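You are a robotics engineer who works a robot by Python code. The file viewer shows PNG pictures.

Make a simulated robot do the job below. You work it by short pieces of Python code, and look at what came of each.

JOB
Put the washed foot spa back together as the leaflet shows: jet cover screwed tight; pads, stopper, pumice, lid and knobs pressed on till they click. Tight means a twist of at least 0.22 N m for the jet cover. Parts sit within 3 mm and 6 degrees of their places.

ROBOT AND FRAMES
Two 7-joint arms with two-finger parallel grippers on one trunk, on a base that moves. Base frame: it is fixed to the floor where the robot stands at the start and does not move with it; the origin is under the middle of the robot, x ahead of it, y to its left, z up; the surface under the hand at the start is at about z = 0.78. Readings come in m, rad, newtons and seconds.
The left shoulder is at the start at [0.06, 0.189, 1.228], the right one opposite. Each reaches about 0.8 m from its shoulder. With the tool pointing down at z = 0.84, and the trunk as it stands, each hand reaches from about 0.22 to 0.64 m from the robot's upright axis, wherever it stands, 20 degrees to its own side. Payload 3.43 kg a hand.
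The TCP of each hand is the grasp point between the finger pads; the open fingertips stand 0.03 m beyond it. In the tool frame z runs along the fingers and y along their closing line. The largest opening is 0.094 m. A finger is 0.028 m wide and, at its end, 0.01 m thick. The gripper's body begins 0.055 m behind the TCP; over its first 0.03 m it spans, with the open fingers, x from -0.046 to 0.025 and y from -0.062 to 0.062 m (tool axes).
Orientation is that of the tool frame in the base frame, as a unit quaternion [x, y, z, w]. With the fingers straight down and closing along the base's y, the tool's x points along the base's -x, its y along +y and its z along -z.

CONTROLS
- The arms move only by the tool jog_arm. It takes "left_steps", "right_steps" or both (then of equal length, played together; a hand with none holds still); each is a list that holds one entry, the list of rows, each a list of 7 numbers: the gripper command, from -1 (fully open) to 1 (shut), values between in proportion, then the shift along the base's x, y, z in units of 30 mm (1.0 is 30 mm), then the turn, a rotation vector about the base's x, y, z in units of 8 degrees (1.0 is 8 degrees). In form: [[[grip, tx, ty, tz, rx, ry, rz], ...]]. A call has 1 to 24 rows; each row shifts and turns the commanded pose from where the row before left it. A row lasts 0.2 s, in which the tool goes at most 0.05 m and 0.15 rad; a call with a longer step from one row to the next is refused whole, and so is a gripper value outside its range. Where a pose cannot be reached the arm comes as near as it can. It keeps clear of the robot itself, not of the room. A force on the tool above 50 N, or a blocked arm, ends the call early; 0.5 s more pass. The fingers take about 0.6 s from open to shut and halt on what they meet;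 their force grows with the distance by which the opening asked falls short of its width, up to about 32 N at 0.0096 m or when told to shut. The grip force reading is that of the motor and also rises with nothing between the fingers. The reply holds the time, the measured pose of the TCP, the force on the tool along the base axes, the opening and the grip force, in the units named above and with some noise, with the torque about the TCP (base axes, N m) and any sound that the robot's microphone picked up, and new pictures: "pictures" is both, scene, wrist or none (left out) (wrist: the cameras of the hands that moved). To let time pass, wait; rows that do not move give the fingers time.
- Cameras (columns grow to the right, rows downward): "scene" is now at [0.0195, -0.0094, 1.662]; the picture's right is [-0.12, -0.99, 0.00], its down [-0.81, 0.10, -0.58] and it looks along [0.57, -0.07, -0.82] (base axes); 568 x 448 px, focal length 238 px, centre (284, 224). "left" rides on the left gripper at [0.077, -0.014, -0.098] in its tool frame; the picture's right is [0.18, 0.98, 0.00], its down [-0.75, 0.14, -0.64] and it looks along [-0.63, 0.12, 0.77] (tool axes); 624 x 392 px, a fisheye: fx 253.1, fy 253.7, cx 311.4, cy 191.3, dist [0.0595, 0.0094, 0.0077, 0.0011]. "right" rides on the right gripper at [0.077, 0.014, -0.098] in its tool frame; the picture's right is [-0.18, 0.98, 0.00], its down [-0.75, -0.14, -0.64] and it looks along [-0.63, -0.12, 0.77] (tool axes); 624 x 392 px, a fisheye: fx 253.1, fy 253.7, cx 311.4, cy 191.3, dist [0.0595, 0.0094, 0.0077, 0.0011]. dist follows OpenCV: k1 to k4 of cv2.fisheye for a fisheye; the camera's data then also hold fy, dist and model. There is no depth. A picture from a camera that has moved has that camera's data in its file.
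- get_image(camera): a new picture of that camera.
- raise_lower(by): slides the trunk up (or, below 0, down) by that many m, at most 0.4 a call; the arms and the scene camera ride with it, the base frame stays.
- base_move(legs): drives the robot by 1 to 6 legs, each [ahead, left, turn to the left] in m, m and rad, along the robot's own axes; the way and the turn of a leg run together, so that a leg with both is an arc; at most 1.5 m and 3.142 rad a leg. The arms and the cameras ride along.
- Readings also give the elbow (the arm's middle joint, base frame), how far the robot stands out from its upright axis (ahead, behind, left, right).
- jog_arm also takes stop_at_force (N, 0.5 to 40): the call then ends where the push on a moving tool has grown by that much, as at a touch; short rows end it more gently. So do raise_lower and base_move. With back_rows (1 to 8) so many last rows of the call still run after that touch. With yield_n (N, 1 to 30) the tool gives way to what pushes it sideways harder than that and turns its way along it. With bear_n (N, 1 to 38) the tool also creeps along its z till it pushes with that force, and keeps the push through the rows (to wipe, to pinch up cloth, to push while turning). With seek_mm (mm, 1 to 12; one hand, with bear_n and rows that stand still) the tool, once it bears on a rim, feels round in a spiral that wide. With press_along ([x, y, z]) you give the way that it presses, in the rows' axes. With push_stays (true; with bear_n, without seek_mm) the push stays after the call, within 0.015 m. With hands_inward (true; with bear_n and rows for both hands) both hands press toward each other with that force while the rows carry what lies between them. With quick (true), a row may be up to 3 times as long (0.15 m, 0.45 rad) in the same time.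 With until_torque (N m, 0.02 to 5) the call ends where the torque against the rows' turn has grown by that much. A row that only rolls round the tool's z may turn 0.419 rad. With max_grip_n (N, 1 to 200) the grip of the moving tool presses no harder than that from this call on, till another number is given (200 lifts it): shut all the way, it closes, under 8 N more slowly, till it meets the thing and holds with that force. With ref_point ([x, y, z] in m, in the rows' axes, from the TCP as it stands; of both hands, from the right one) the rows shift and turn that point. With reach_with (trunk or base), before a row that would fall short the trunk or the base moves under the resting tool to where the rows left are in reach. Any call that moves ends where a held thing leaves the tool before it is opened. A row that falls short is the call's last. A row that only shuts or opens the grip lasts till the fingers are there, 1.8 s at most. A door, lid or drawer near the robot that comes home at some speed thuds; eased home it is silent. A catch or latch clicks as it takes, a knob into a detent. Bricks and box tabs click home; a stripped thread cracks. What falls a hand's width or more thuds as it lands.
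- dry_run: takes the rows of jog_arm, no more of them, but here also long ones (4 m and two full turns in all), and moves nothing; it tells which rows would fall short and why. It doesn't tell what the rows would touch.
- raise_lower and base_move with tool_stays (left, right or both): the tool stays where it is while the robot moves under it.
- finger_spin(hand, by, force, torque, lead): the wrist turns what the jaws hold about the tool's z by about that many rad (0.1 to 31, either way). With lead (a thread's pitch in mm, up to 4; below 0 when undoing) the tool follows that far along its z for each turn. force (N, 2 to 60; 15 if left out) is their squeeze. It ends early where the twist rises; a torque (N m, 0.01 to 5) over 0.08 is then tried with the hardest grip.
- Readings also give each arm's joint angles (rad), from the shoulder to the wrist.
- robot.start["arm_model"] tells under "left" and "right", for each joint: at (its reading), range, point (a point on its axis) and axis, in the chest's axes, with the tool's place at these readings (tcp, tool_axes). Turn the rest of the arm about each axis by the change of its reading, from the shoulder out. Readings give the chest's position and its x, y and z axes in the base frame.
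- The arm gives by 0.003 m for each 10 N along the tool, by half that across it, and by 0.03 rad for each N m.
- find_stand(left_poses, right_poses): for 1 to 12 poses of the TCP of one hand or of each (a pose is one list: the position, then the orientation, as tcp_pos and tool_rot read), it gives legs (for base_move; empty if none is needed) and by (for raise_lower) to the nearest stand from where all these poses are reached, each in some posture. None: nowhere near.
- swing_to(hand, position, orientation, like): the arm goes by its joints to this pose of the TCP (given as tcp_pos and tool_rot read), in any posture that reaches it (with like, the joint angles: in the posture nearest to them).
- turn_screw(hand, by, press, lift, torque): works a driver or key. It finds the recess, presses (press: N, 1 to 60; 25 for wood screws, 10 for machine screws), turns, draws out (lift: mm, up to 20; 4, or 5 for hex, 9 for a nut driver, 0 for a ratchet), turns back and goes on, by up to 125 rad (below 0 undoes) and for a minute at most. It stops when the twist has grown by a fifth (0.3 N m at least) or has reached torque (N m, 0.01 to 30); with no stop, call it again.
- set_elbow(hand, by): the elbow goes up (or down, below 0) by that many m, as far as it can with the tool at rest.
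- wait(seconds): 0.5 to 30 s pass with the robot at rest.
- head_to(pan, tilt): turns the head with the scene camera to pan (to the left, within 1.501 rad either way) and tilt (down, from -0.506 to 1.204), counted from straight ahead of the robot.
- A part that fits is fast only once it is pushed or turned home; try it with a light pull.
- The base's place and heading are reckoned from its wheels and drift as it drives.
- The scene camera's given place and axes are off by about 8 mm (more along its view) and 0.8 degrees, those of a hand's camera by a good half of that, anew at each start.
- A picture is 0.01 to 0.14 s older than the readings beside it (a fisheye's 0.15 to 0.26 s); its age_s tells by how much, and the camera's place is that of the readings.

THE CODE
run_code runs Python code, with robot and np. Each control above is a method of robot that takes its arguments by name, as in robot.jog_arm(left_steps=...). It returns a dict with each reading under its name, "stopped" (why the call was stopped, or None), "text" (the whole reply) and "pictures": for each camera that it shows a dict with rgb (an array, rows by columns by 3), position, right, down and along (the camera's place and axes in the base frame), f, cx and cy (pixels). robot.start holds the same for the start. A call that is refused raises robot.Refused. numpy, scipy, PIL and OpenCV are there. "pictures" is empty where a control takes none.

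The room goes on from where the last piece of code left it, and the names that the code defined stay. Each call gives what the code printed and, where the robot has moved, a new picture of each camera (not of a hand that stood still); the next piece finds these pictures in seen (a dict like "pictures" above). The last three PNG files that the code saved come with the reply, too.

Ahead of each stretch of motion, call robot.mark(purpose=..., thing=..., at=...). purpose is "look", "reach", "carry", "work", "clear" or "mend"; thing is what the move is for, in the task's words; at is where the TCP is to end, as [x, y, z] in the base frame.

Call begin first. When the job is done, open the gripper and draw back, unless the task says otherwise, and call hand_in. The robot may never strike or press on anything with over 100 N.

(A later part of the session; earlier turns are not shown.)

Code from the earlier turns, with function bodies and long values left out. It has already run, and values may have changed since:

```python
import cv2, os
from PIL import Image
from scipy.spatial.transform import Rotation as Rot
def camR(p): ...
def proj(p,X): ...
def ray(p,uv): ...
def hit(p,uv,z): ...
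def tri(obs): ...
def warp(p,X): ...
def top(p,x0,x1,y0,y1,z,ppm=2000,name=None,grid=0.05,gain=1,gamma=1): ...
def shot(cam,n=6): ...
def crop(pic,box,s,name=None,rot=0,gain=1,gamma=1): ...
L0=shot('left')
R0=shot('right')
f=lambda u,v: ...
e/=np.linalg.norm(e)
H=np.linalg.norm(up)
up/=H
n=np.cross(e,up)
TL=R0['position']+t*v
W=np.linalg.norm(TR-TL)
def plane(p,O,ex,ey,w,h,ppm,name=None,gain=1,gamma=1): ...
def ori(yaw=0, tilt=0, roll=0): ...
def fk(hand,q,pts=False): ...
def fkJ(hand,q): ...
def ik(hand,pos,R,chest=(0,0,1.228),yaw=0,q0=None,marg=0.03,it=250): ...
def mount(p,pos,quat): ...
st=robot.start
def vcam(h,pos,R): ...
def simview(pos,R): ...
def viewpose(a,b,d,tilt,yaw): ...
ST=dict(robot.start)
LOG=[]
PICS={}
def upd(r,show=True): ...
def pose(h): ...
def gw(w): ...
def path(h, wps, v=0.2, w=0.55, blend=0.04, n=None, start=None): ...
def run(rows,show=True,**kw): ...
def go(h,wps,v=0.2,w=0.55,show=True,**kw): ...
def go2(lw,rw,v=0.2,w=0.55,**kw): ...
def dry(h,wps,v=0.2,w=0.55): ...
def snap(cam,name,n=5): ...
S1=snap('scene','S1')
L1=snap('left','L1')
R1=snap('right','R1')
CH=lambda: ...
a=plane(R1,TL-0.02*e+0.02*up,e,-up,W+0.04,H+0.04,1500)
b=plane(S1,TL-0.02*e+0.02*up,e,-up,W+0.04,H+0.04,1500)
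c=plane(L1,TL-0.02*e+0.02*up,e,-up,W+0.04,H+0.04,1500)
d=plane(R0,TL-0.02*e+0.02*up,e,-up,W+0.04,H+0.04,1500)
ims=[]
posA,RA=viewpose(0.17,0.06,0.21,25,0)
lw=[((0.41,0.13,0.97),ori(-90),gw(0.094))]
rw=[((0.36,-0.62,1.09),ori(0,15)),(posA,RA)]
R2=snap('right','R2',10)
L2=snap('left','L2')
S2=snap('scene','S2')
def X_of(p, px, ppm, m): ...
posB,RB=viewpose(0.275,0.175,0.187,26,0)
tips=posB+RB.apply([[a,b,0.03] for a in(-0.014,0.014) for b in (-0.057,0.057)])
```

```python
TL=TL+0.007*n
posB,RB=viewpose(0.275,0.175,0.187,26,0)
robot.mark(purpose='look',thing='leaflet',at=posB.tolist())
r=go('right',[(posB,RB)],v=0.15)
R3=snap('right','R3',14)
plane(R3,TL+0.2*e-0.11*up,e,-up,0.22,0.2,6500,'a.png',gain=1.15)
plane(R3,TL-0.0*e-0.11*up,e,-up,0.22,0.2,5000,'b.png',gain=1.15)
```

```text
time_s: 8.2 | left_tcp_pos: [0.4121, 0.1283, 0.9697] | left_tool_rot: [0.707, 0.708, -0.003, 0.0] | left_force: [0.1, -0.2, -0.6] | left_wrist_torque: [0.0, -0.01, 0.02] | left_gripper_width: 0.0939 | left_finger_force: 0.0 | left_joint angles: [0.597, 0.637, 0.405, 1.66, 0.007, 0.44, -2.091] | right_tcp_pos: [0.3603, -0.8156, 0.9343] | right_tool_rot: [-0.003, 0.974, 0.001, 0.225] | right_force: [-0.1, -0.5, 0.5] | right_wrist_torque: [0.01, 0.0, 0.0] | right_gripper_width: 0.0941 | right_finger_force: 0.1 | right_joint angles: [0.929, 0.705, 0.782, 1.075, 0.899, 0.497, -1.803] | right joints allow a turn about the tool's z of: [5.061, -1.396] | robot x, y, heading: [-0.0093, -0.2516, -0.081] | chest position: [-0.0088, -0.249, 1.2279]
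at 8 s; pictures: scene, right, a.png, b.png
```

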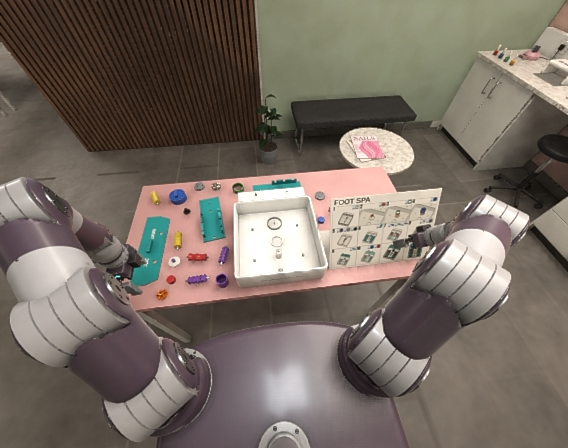

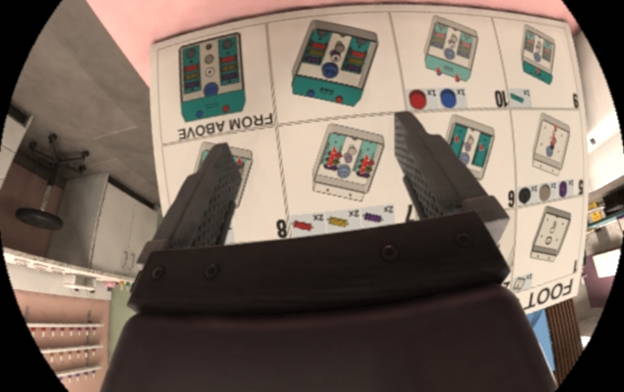

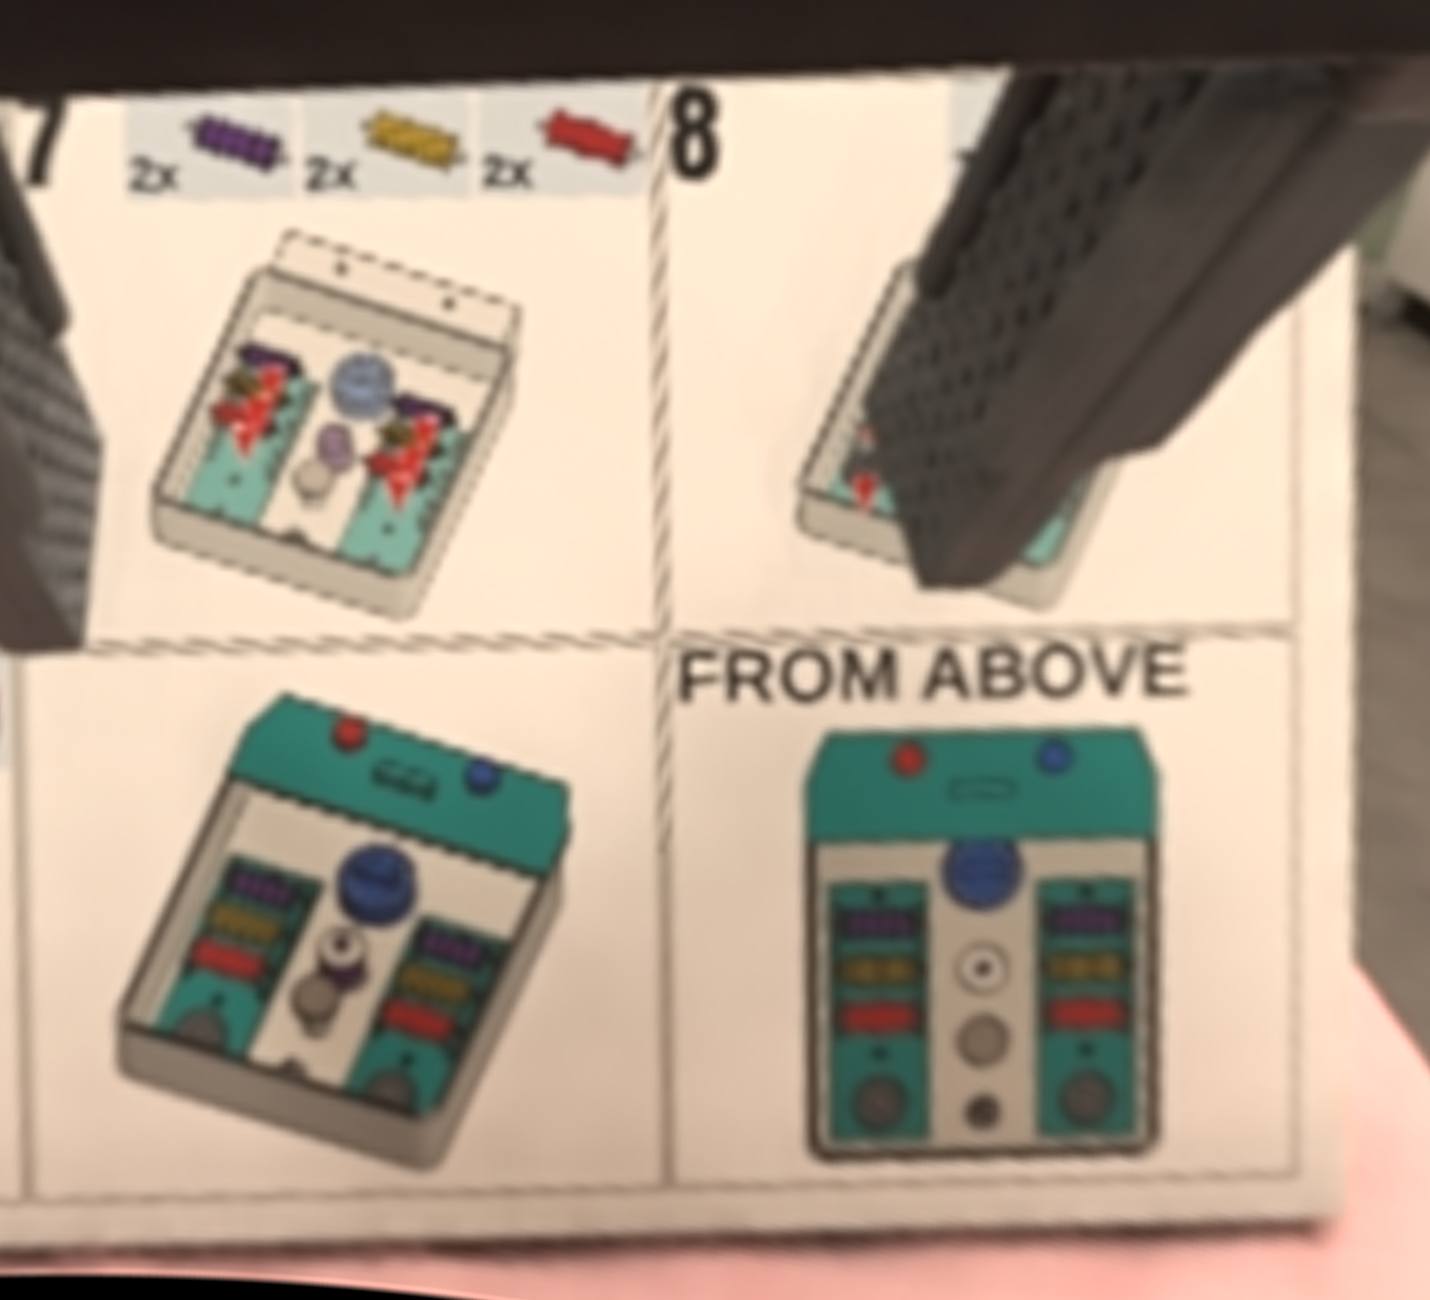

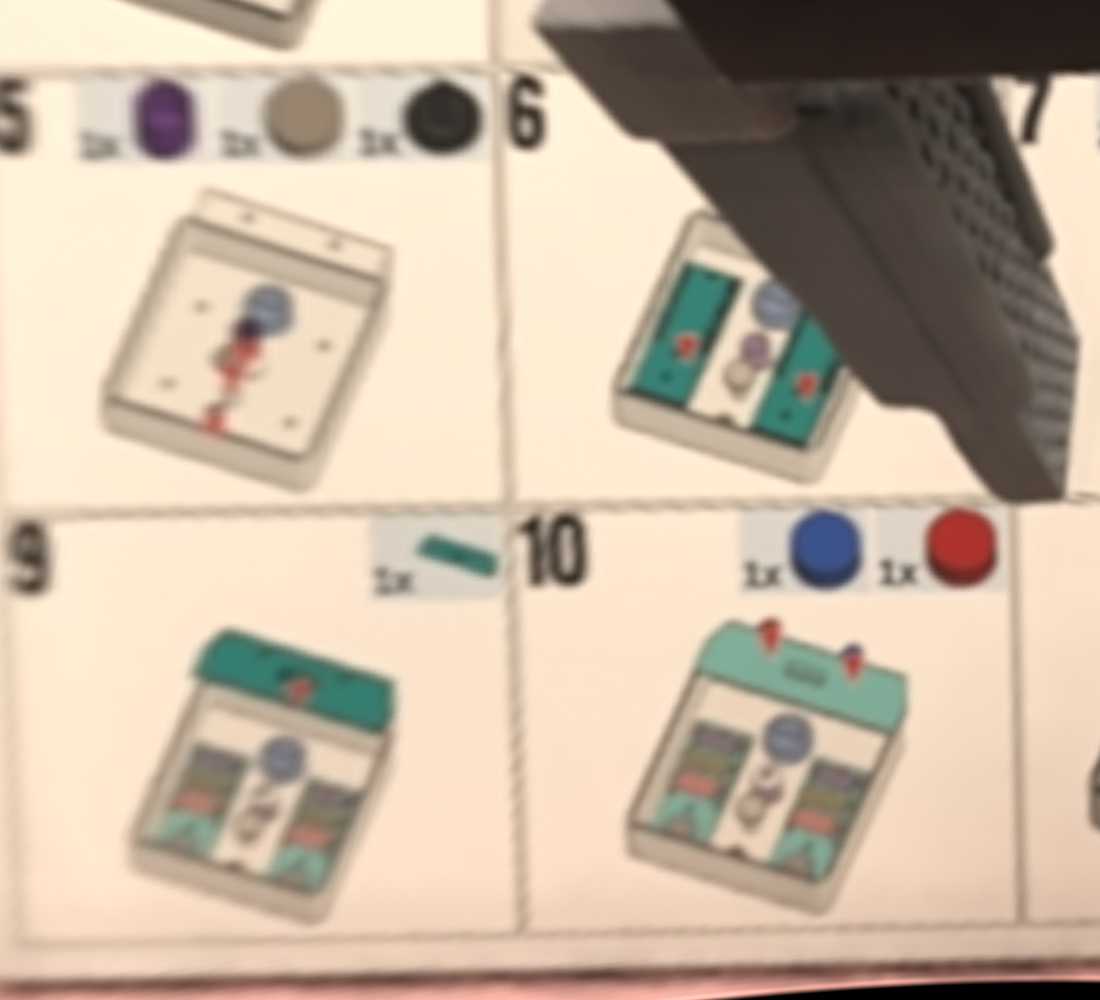

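```python
crop(L2,(0,20,300,340),4,'a.png',gain=2.2)
crop(S2,(120,160,350,310),6,'b.png')
crop(L2,(260,0,624,300),4,'c.png',gain=1.3)
```

```text
at 8 s; pictures: a.png, b.png, c.png
```

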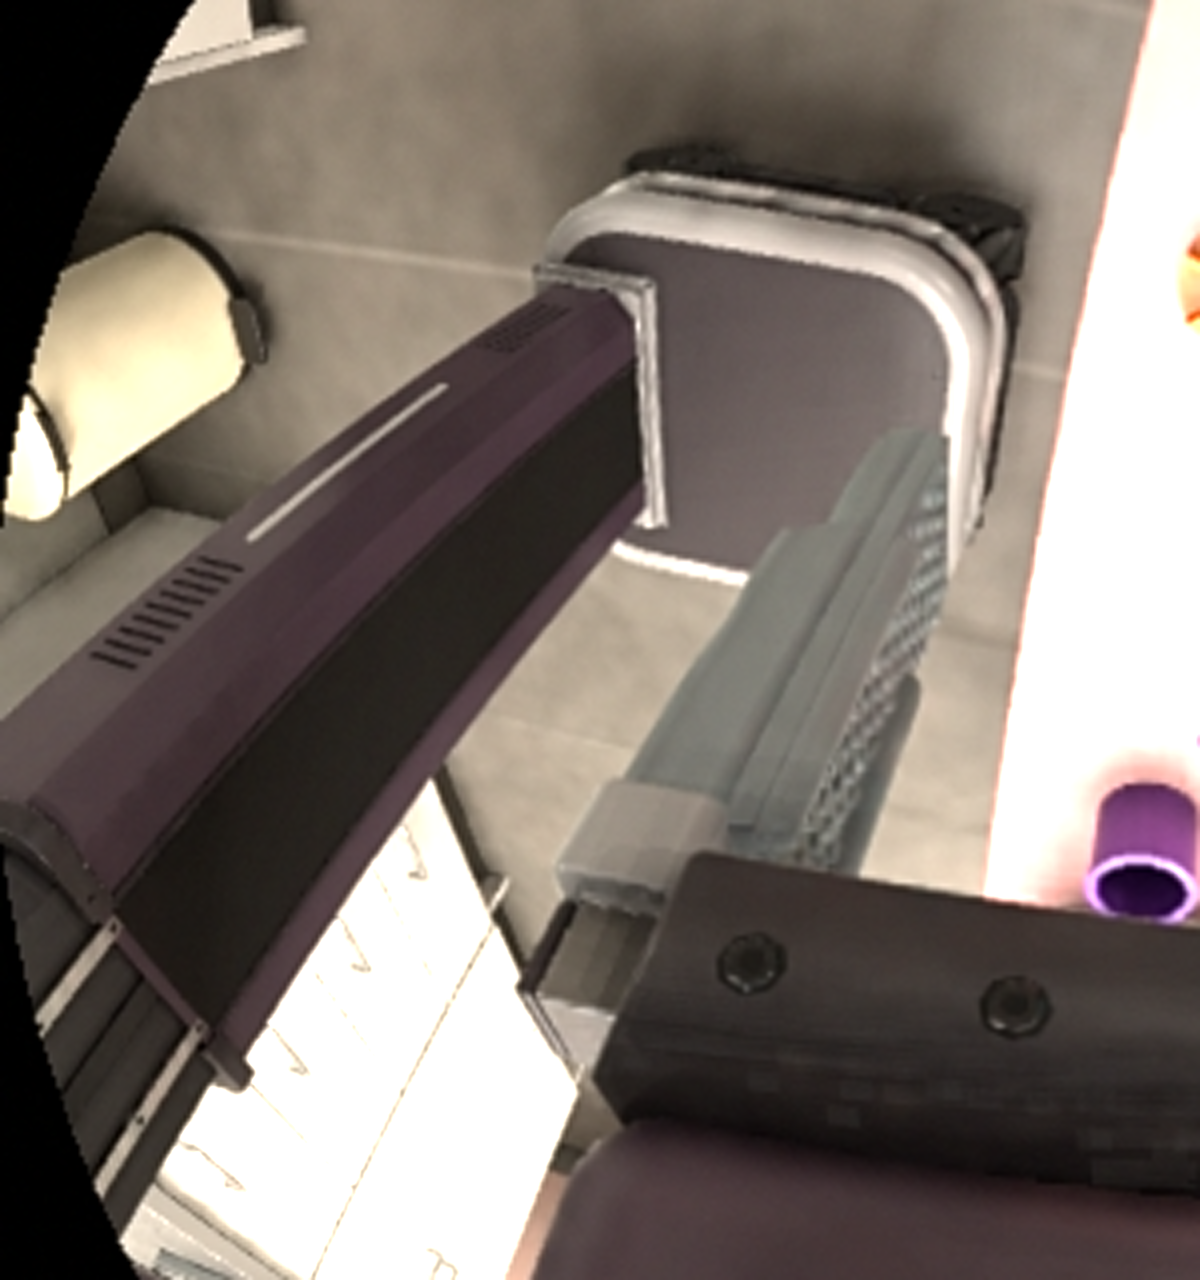

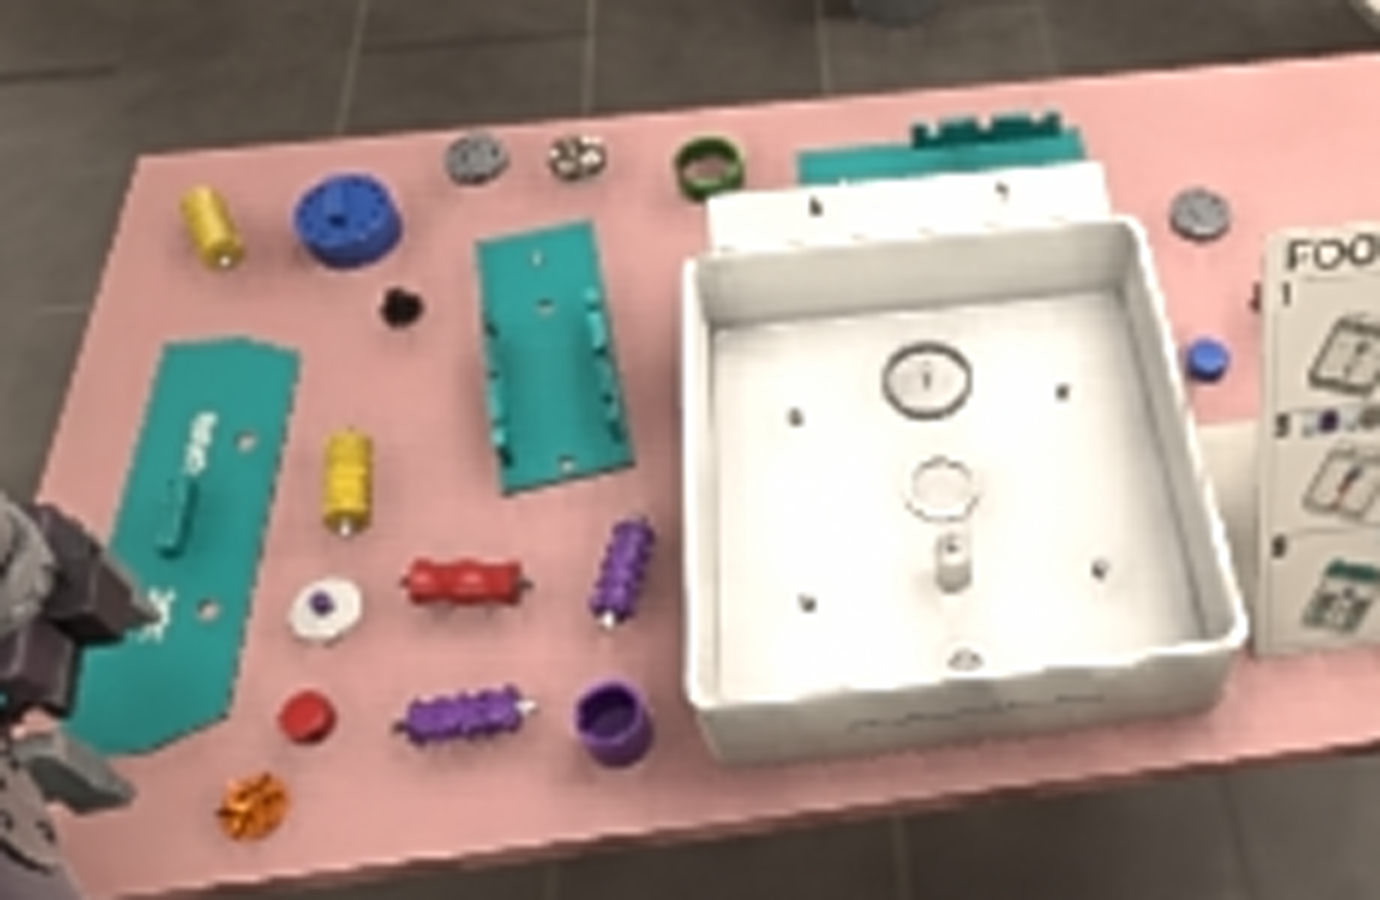

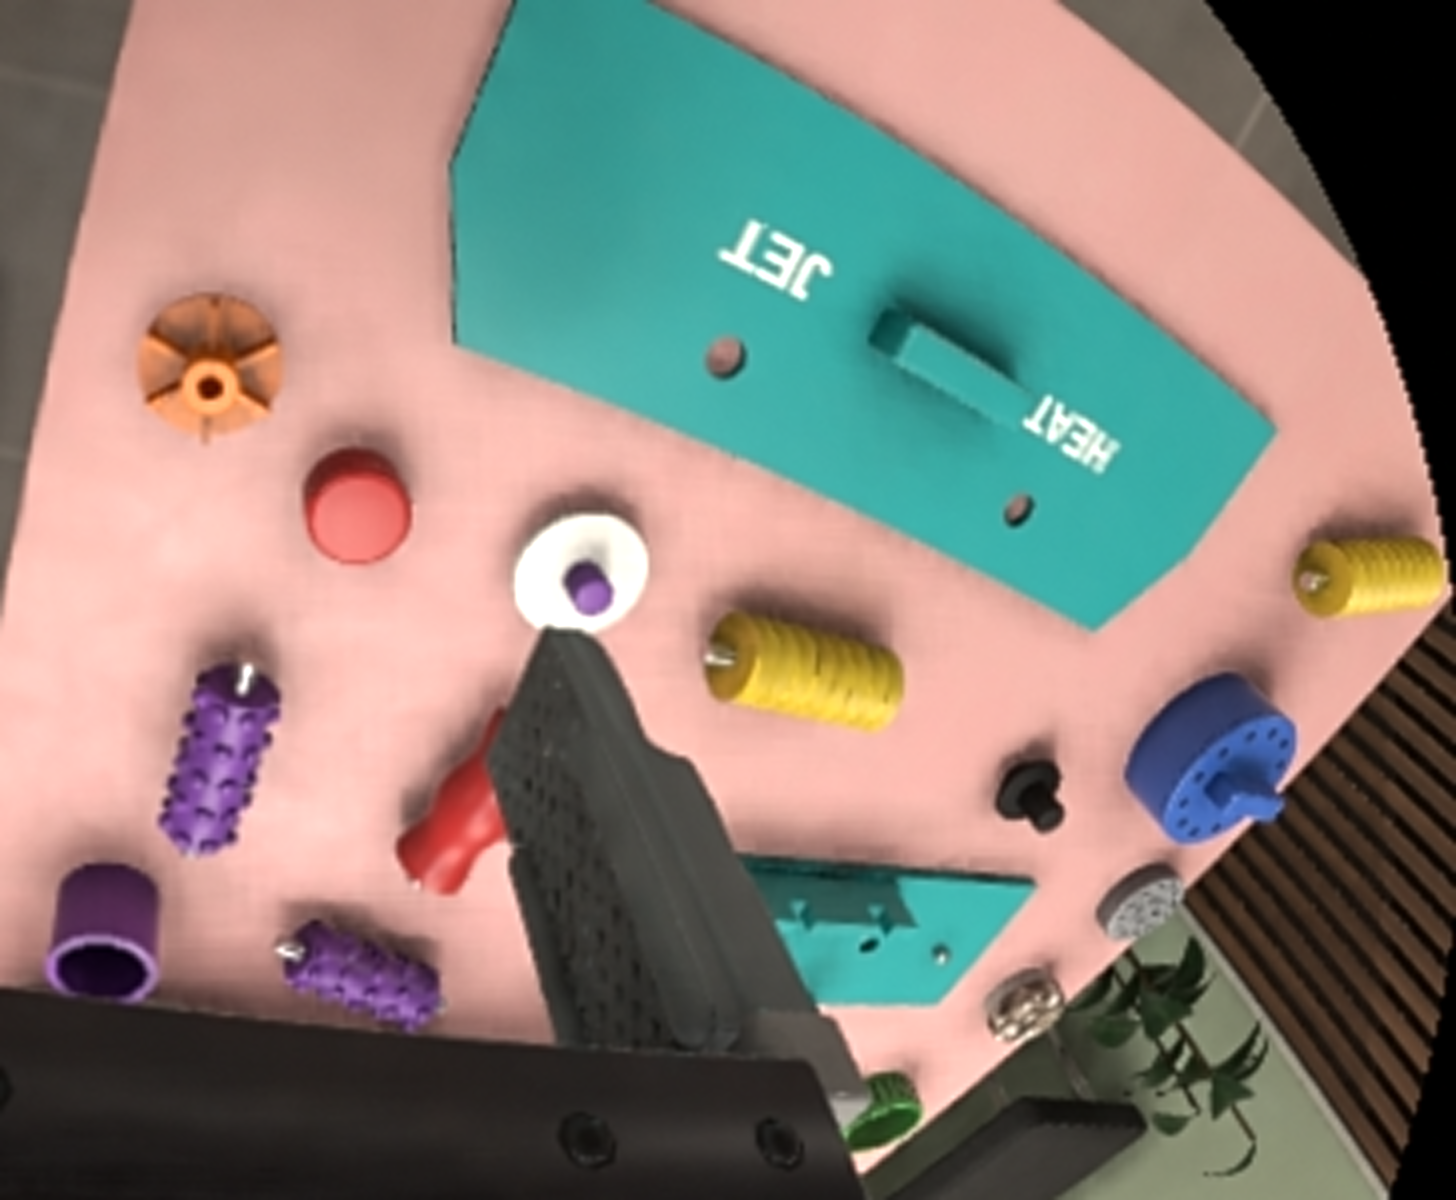

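```python
np.set_printoptions(precision=4,suppress=True,linewidth=160)
def cp(box,s,u,v): return np.array([box[0]+(u+0.5)/s-0.5,box[1]+(v+0.5)/s-0.5])
bx,by,bh=ST['robot x, y, heading']
def torobot(X): return Rot.from_euler('z',-bh).apply(np.array(X)-[bx,by,0])
B=(0,20)
for z in [0.15,0.2,0.25,0.3]:
    print(z,[torobot(hit(L2,cp(B,4,*uv),z)) for uv in [(637,370),(640,480),(945,380),(760,250)]])
# column front face: dark strip edges, symmetric about y=0
c=torobot(L2['position'])
def rr(uv): return Rot.from_euler('z',-bh).apply(ray(L2,cp(B,4,*uv)))
for a,b in [((637,370),(640,480)),((120,900),(210,1025))]:
    va,vb=rr(a),rr(b)
    for x in [-0.15,-0.12,-0.1,-0.08,-0.05]:
        print(x,c+va*(x-c[0])/va[0],c+vb*(x-c[0])/vb[0])
```

```text
0.15 [array([-0.1559, -0.0096,  0.15  ]), array([-0.1617, -0.1455,  0.15  ]), array([0.1803, 0.0447, 0.15  ]), array([-0.0179,  0.1426,  0.15  ])]
0.2 [array([-0.1274,  0.0176,  0.2   ]), array([-0.1328, -0.1109,  0.2   ]), array([0.1906, 0.069 , 0.2   ]), array([0.0032, 0.1615, 0.2   ])]
0.25 [array([-0.0988,  0.0448,  0.25  ]), array([-0.104 , -0.0763,  0.25  ]), array([0.2008, 0.0932, 0.25  ]), array([0.0242, 0.1803, 0.25  ])]
0.3 [array([-0.0703,  0.072 ,  0.3   ]), array([-0.0751, -0.0417,  0.3   ]), array([0.211 , 0.1174, 0.3   ]), array([0.0452, 0.1992, 0.3   ])]
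-0.15 [-0.15   -0.004   0.1603] [-0.15   -0.1314  0.1703]
-0.12 [-0.12    0.0246  0.2129] [-0.12   -0.0955  0.2222]
-0.1 [-0.1     0.0436  0.2479] [-0.1    -0.0715  0.2569]
-0.08 [-0.08    0.0627  0.2829] [-0.08   -0.0476  0.2915]
-0.05 [-0.05    0.0912  0.3355] [-0.05   -0.0116  0.3435]
-0.15 [-0.15    0.0035  0.8583] [-0.15   -0.1223  0.8642]
-0.12 [-0.12    0.0316  0.8704] [-0.12   -0.0869  0.8759]
-0.1 [-0.1     0.0503  0.8784] [-0.1    -0.0632  0.8838]
-0.08 [-0.08    0.0691  0.8865] [-0.08   -0.0396  0.8916]
-0.05 [-0.05    0.0972  0.8985] [-0.05   -0.0042  0.9033]
at 8 s; pictures: none, as the robot has not moved
```

```python
def toolcam(h,t=None,M=None):
    p=dict(st['pictures'][h]);t0,M0=NOM[h];t=t0 if t is None else t;M=M0 if M is None else M
    p['position']=t;p['right'],p['down'],p['along']=M.T;return p
NOM={}
for h in ['left','right']:
    ms=[mount(p,p['tcp'],p['R'].as_quat()) for p in PICS.values() if p['cam']==h]
    print(h,np.array([m[0] for m in ms]),[np.degrees(Rot.from_matrix(m[1]@ms[0][1].T).as_rotvec()).round(2) for m in ms])
    NOM[h]=(np.mean([m[0] for m in ms],0),Rot.from_matrix([m[1] for m in ms]).mean().as_matrix())
def draw(pic,box,s,curves=(),pts=(),name=None,gain=1,gamma=1,cam=None,col=(0,255,0),rot=0):
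    a=crop(pic,box,s,gain=gain,gamma=gamma).copy();cam=cam or pic
    f=lambda X:(proj(cam,X)-np.array(box[:2])+0.5)*s-0.5
    for c in curves: cv2.polylines(a,[np.round(f(c)*16).astype(np.int32)],False,col,1,cv2.LINE_AA,4)
    for X in pts: cv2.drawMarker(a,tuple(np.round(f(X)).astype(int).tolist()),(255,0,255),cv2.MARKER_CROSS,10,1)
    if rot: a=np.rot90(a,rot//90).copy()
    if name: Image.fromarray(a).save(name)
    return a
seg=lambda a,b,n=20:np.linspace(np.array(a,float),np.array(b,float),n)
def fingerwire(w):
    cs=[]
    for s in(-1,1):
        y=s*w/2
        cs+=[seg([-0.014,y,0.03],[0.014,y,0.03]),seg([0.014,y,0.03],[0.014,y,-0.03]),seg([-0.014,y,0.03],[-0.014,y,-0.03]),seg([0,y,0.03],[0,y+s*0.01,0.03]),seg([0,y,0.03],[0,y,0])]
    return cs
a=draw(L2,(130,100,280,270),5,fingerwire(0.094),cam=toolcam('left'),gain=1.5,gamma=0.8);b=draw(L2,(360,130,510,300),5,fingerwire(0.094),cam=toolcam('left'),gain=1.5,gamma=0.8)
Image.fromarray(np.hstack([a,b])).save('a.png')
a=draw(R3,(130,120,280,290),5,fingerwire(0.094),cam=toolcam('right'),gain=1.2,gamma=0.8);b=draw(R3,(370,90,520,260),5,fingerwire(0.094),cam=toolcam('right'),gain=1.2,gamma=0.8)
Image.fromarray(np.hstack([a,b])).save('b.png')
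```

```text
left [[ 0.0775 -0.0131 -0.0987]
 [ 0.0766 -0.0141 -0.0984]
 [ 0.0768 -0.0154 -0.0971]] [array([0., 0., 0.]), array([ 0.13, -0.13, -0.  ]), array([ 0.06,  0.07, -0.05])]
right [[ 0.0752  0.016  -0.0992]
 [ 0.076   0.0143 -0.0977]
 [ 0.0779  0.0161 -0.0985]
 [ 0.0757  0.0149 -0.098 ]] [array([0., 0., 0.]), array([-0.04, -0.04, -0.02]), array([-0.14, -0.2 , -0.01]), array([ 0.09, -0.06, -0.03])]
at 8 s; pictures: a.png, b.png
```

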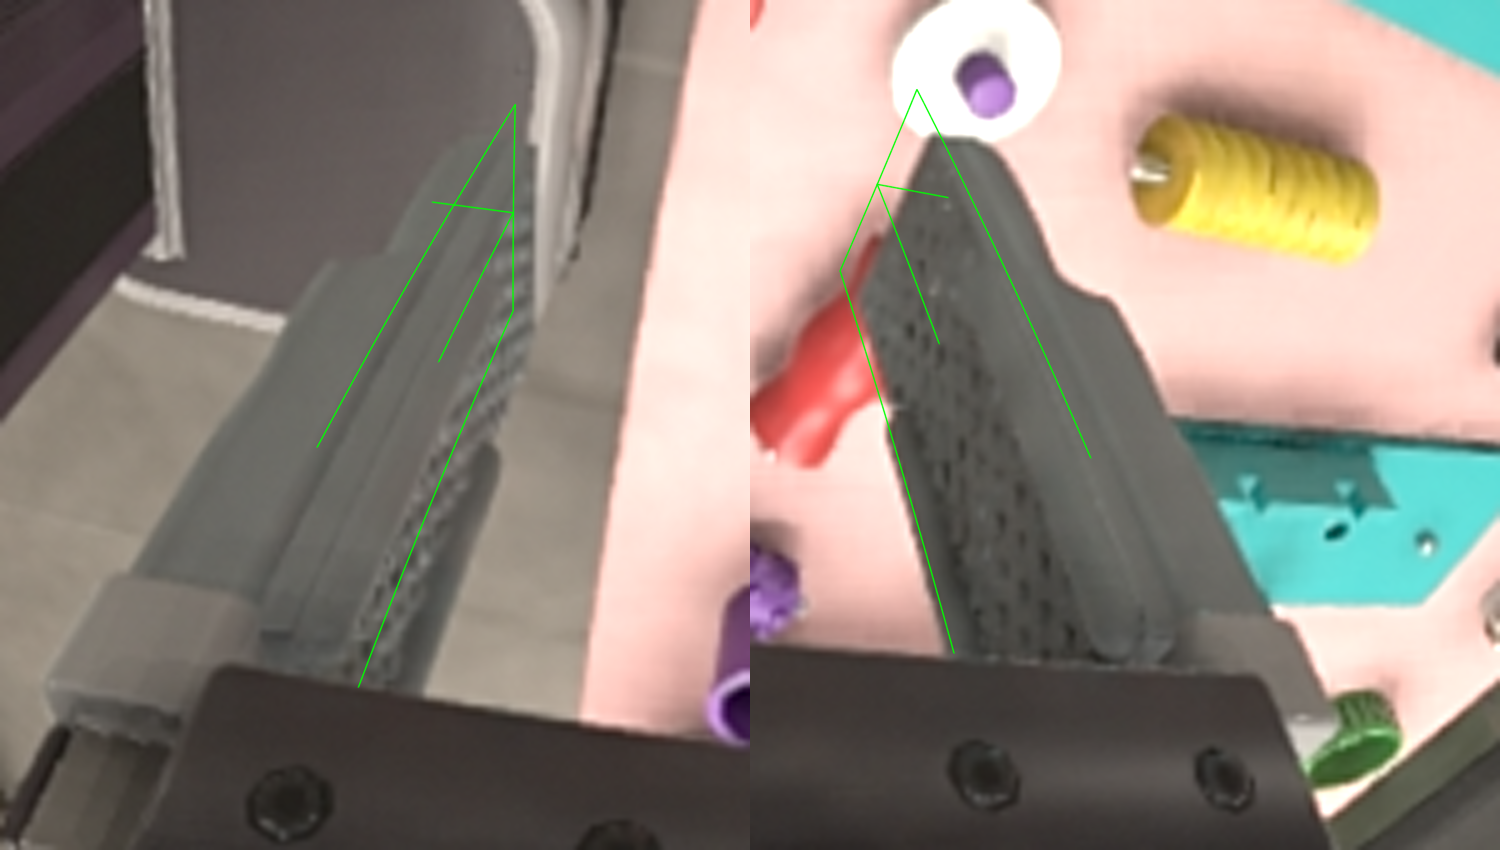

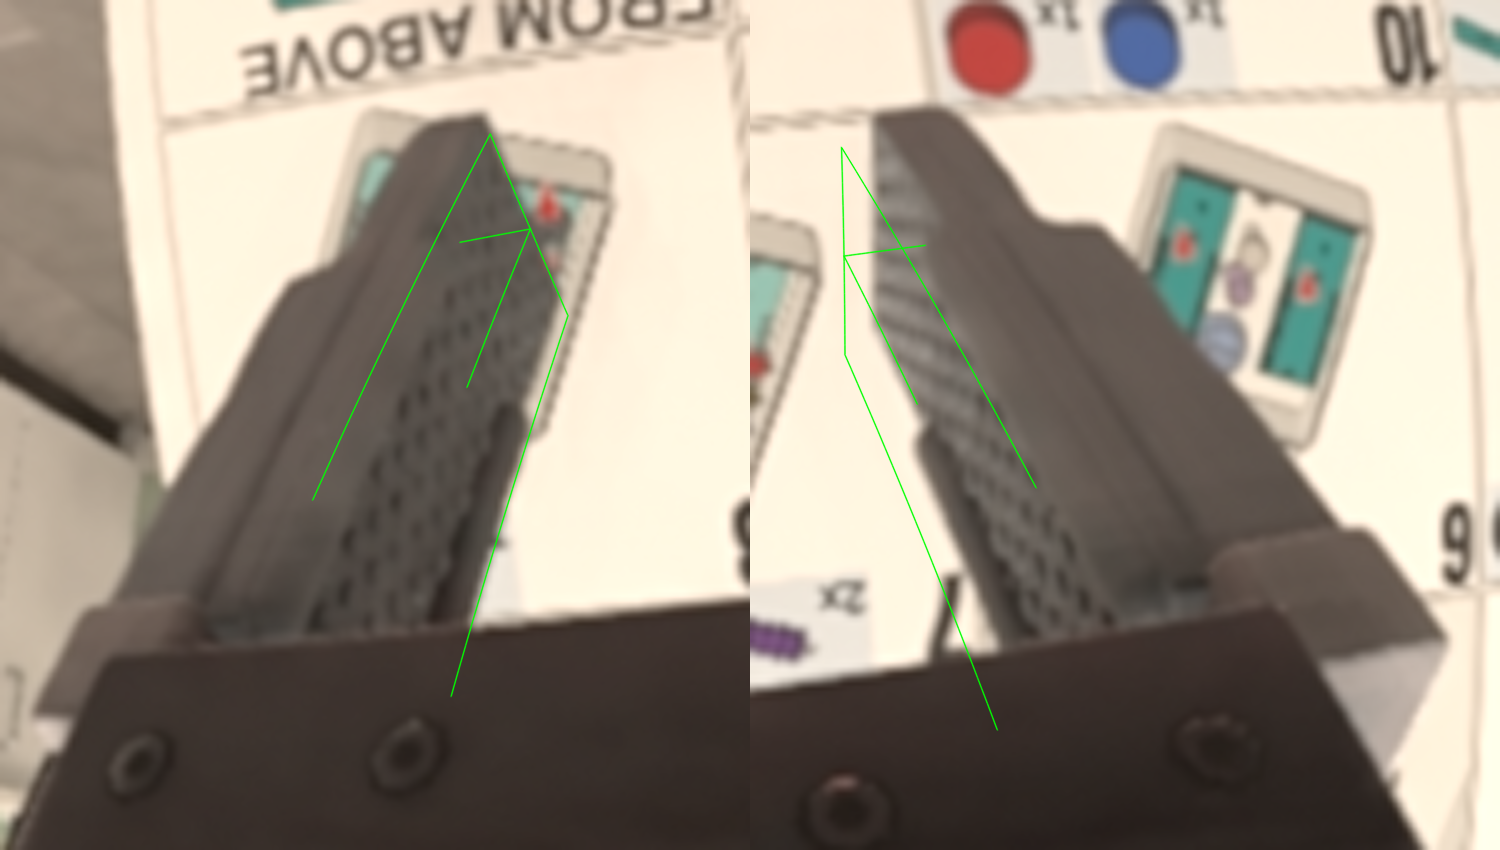

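```python
for h in ['left','right']:
    ps=[robot.get_image(camera=h) for i in range(6)]
    print(ps[0].keys())
    print(np.array([np.r_[p['pictures'][h]['position'],p['pictures'][h]['along']] for p in ps]))
    a=np.array([p['pictures'][h]['rgb'] for p in ps],float);print(a.std(0)[50:200,250:350].mean())
print([ (l['left_tcp_pos'],l['left_tool_rot']) for l in LOG])
crop(L0,(130,100,280,270),5,'a.png',gain=1.5,gamma=0.8)
a=crop(L1,(200,115,260,185),10,gain=1.5,gamma=0.8);b=crop(L2,(370,145,430,215),10,gain=1.5,gamma=0.8)
Image.fromarray(np.hstack([a,b])).save('b.png')
a=crop(R3,(195,130,255,200),10,gain=1.2,gamma=0.8);b=crop(R3,(380,100,440,170),10,gain=1.2,gamma=0.8)
Image.fromarray(np.hstack([a,b])).save('c.png')
```

```text
dict_keys(['stopped', 'text', 'taken', 'pictures'])
[[ 0.3967  0.2055  1.0666  0.1187 -0.6324 -0.7655]
 [ 0.3967  0.2055  1.0666  0.1187 -0.6324 -0.7655]
 [ 0.3967  0.2055  1.0666  0.1187 -0.6324 -0.7655]
 [ 0.3967  0.2055  1.0666  0.1187 -0.6324 -0.7655]
 [ 0.3967  0.2055  1.0666  0.1187 -0.6324 -0.7655]
 [ 0.3967  0.2055  1.0666  0.1187 -0.6324 -0.7655]]
2.96079065831076
dict_keys(['stopped', 'text', 'taken', 'pictures'])
[[ 0.2492 -0.8014  0.9892  0.9042 -0.1129 -0.412 ]
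 [ 0.2492 -0.8014  0.9892  0.9042 -0.1129 -0.412 ]
 [ 0.2492 -0.8014  0.9892  0.9042 -0.1129 -0.412 ]
 [ 0.2492 -0.8014  0.9892  0.9042 -0.1129 -0.412 ]
 [ 0.2492 -0.8014  0.9892  0.9042 -0.1129 -0.412 ]
 [ 0.2492 -0.8014  0.9892  0.9042 -0.1129 -0.412 ]]
2.583357690049301
[([0.3812, -0.1146, 1.1538], [0.041, 0.999, 0.0, -0.001]), ([0.4119, 0.1285, 0.9697], [0.707, 0.708, -0.002, 0.001]), ([0.4121, 0.1283, 0.9697], [0.707, 0.708, -0.003, 0.0])]
at 8 s; pictures: a.png, b.png, c.png
```

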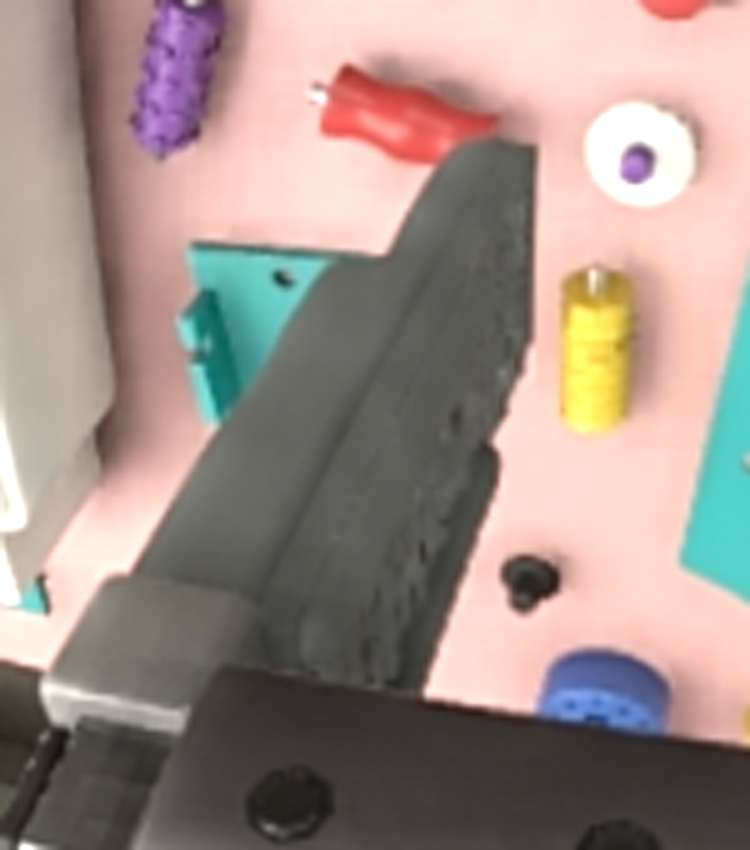

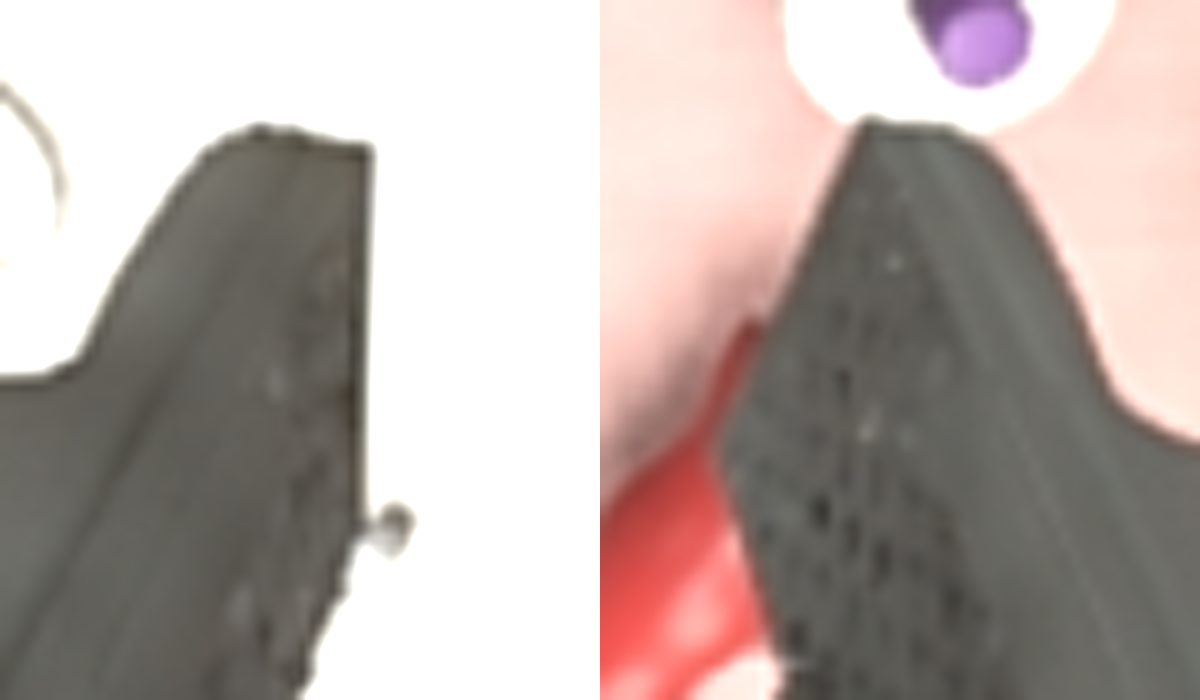

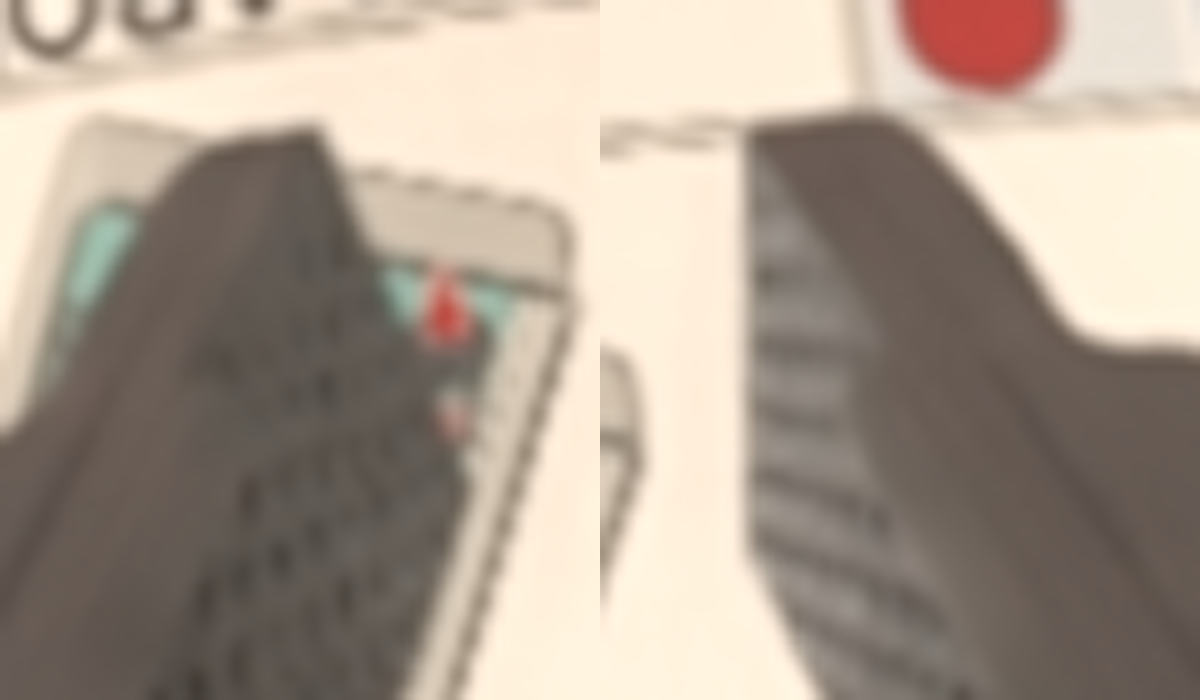

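```python
print(L2['position'],L2['along'])
crop(L1,(70,30,490,260),3.5,'a.png')
crop(R0,(110,60,560,250),3.4,'b.png')
crop(R1,(260,50,624,260),4,'c.png')
```

```text
[0.3965 0.2057 1.0665] [ 0.1187 -0.6326 -0.7654]
at 8 s; pictures: a.png, b.png, c.png
```

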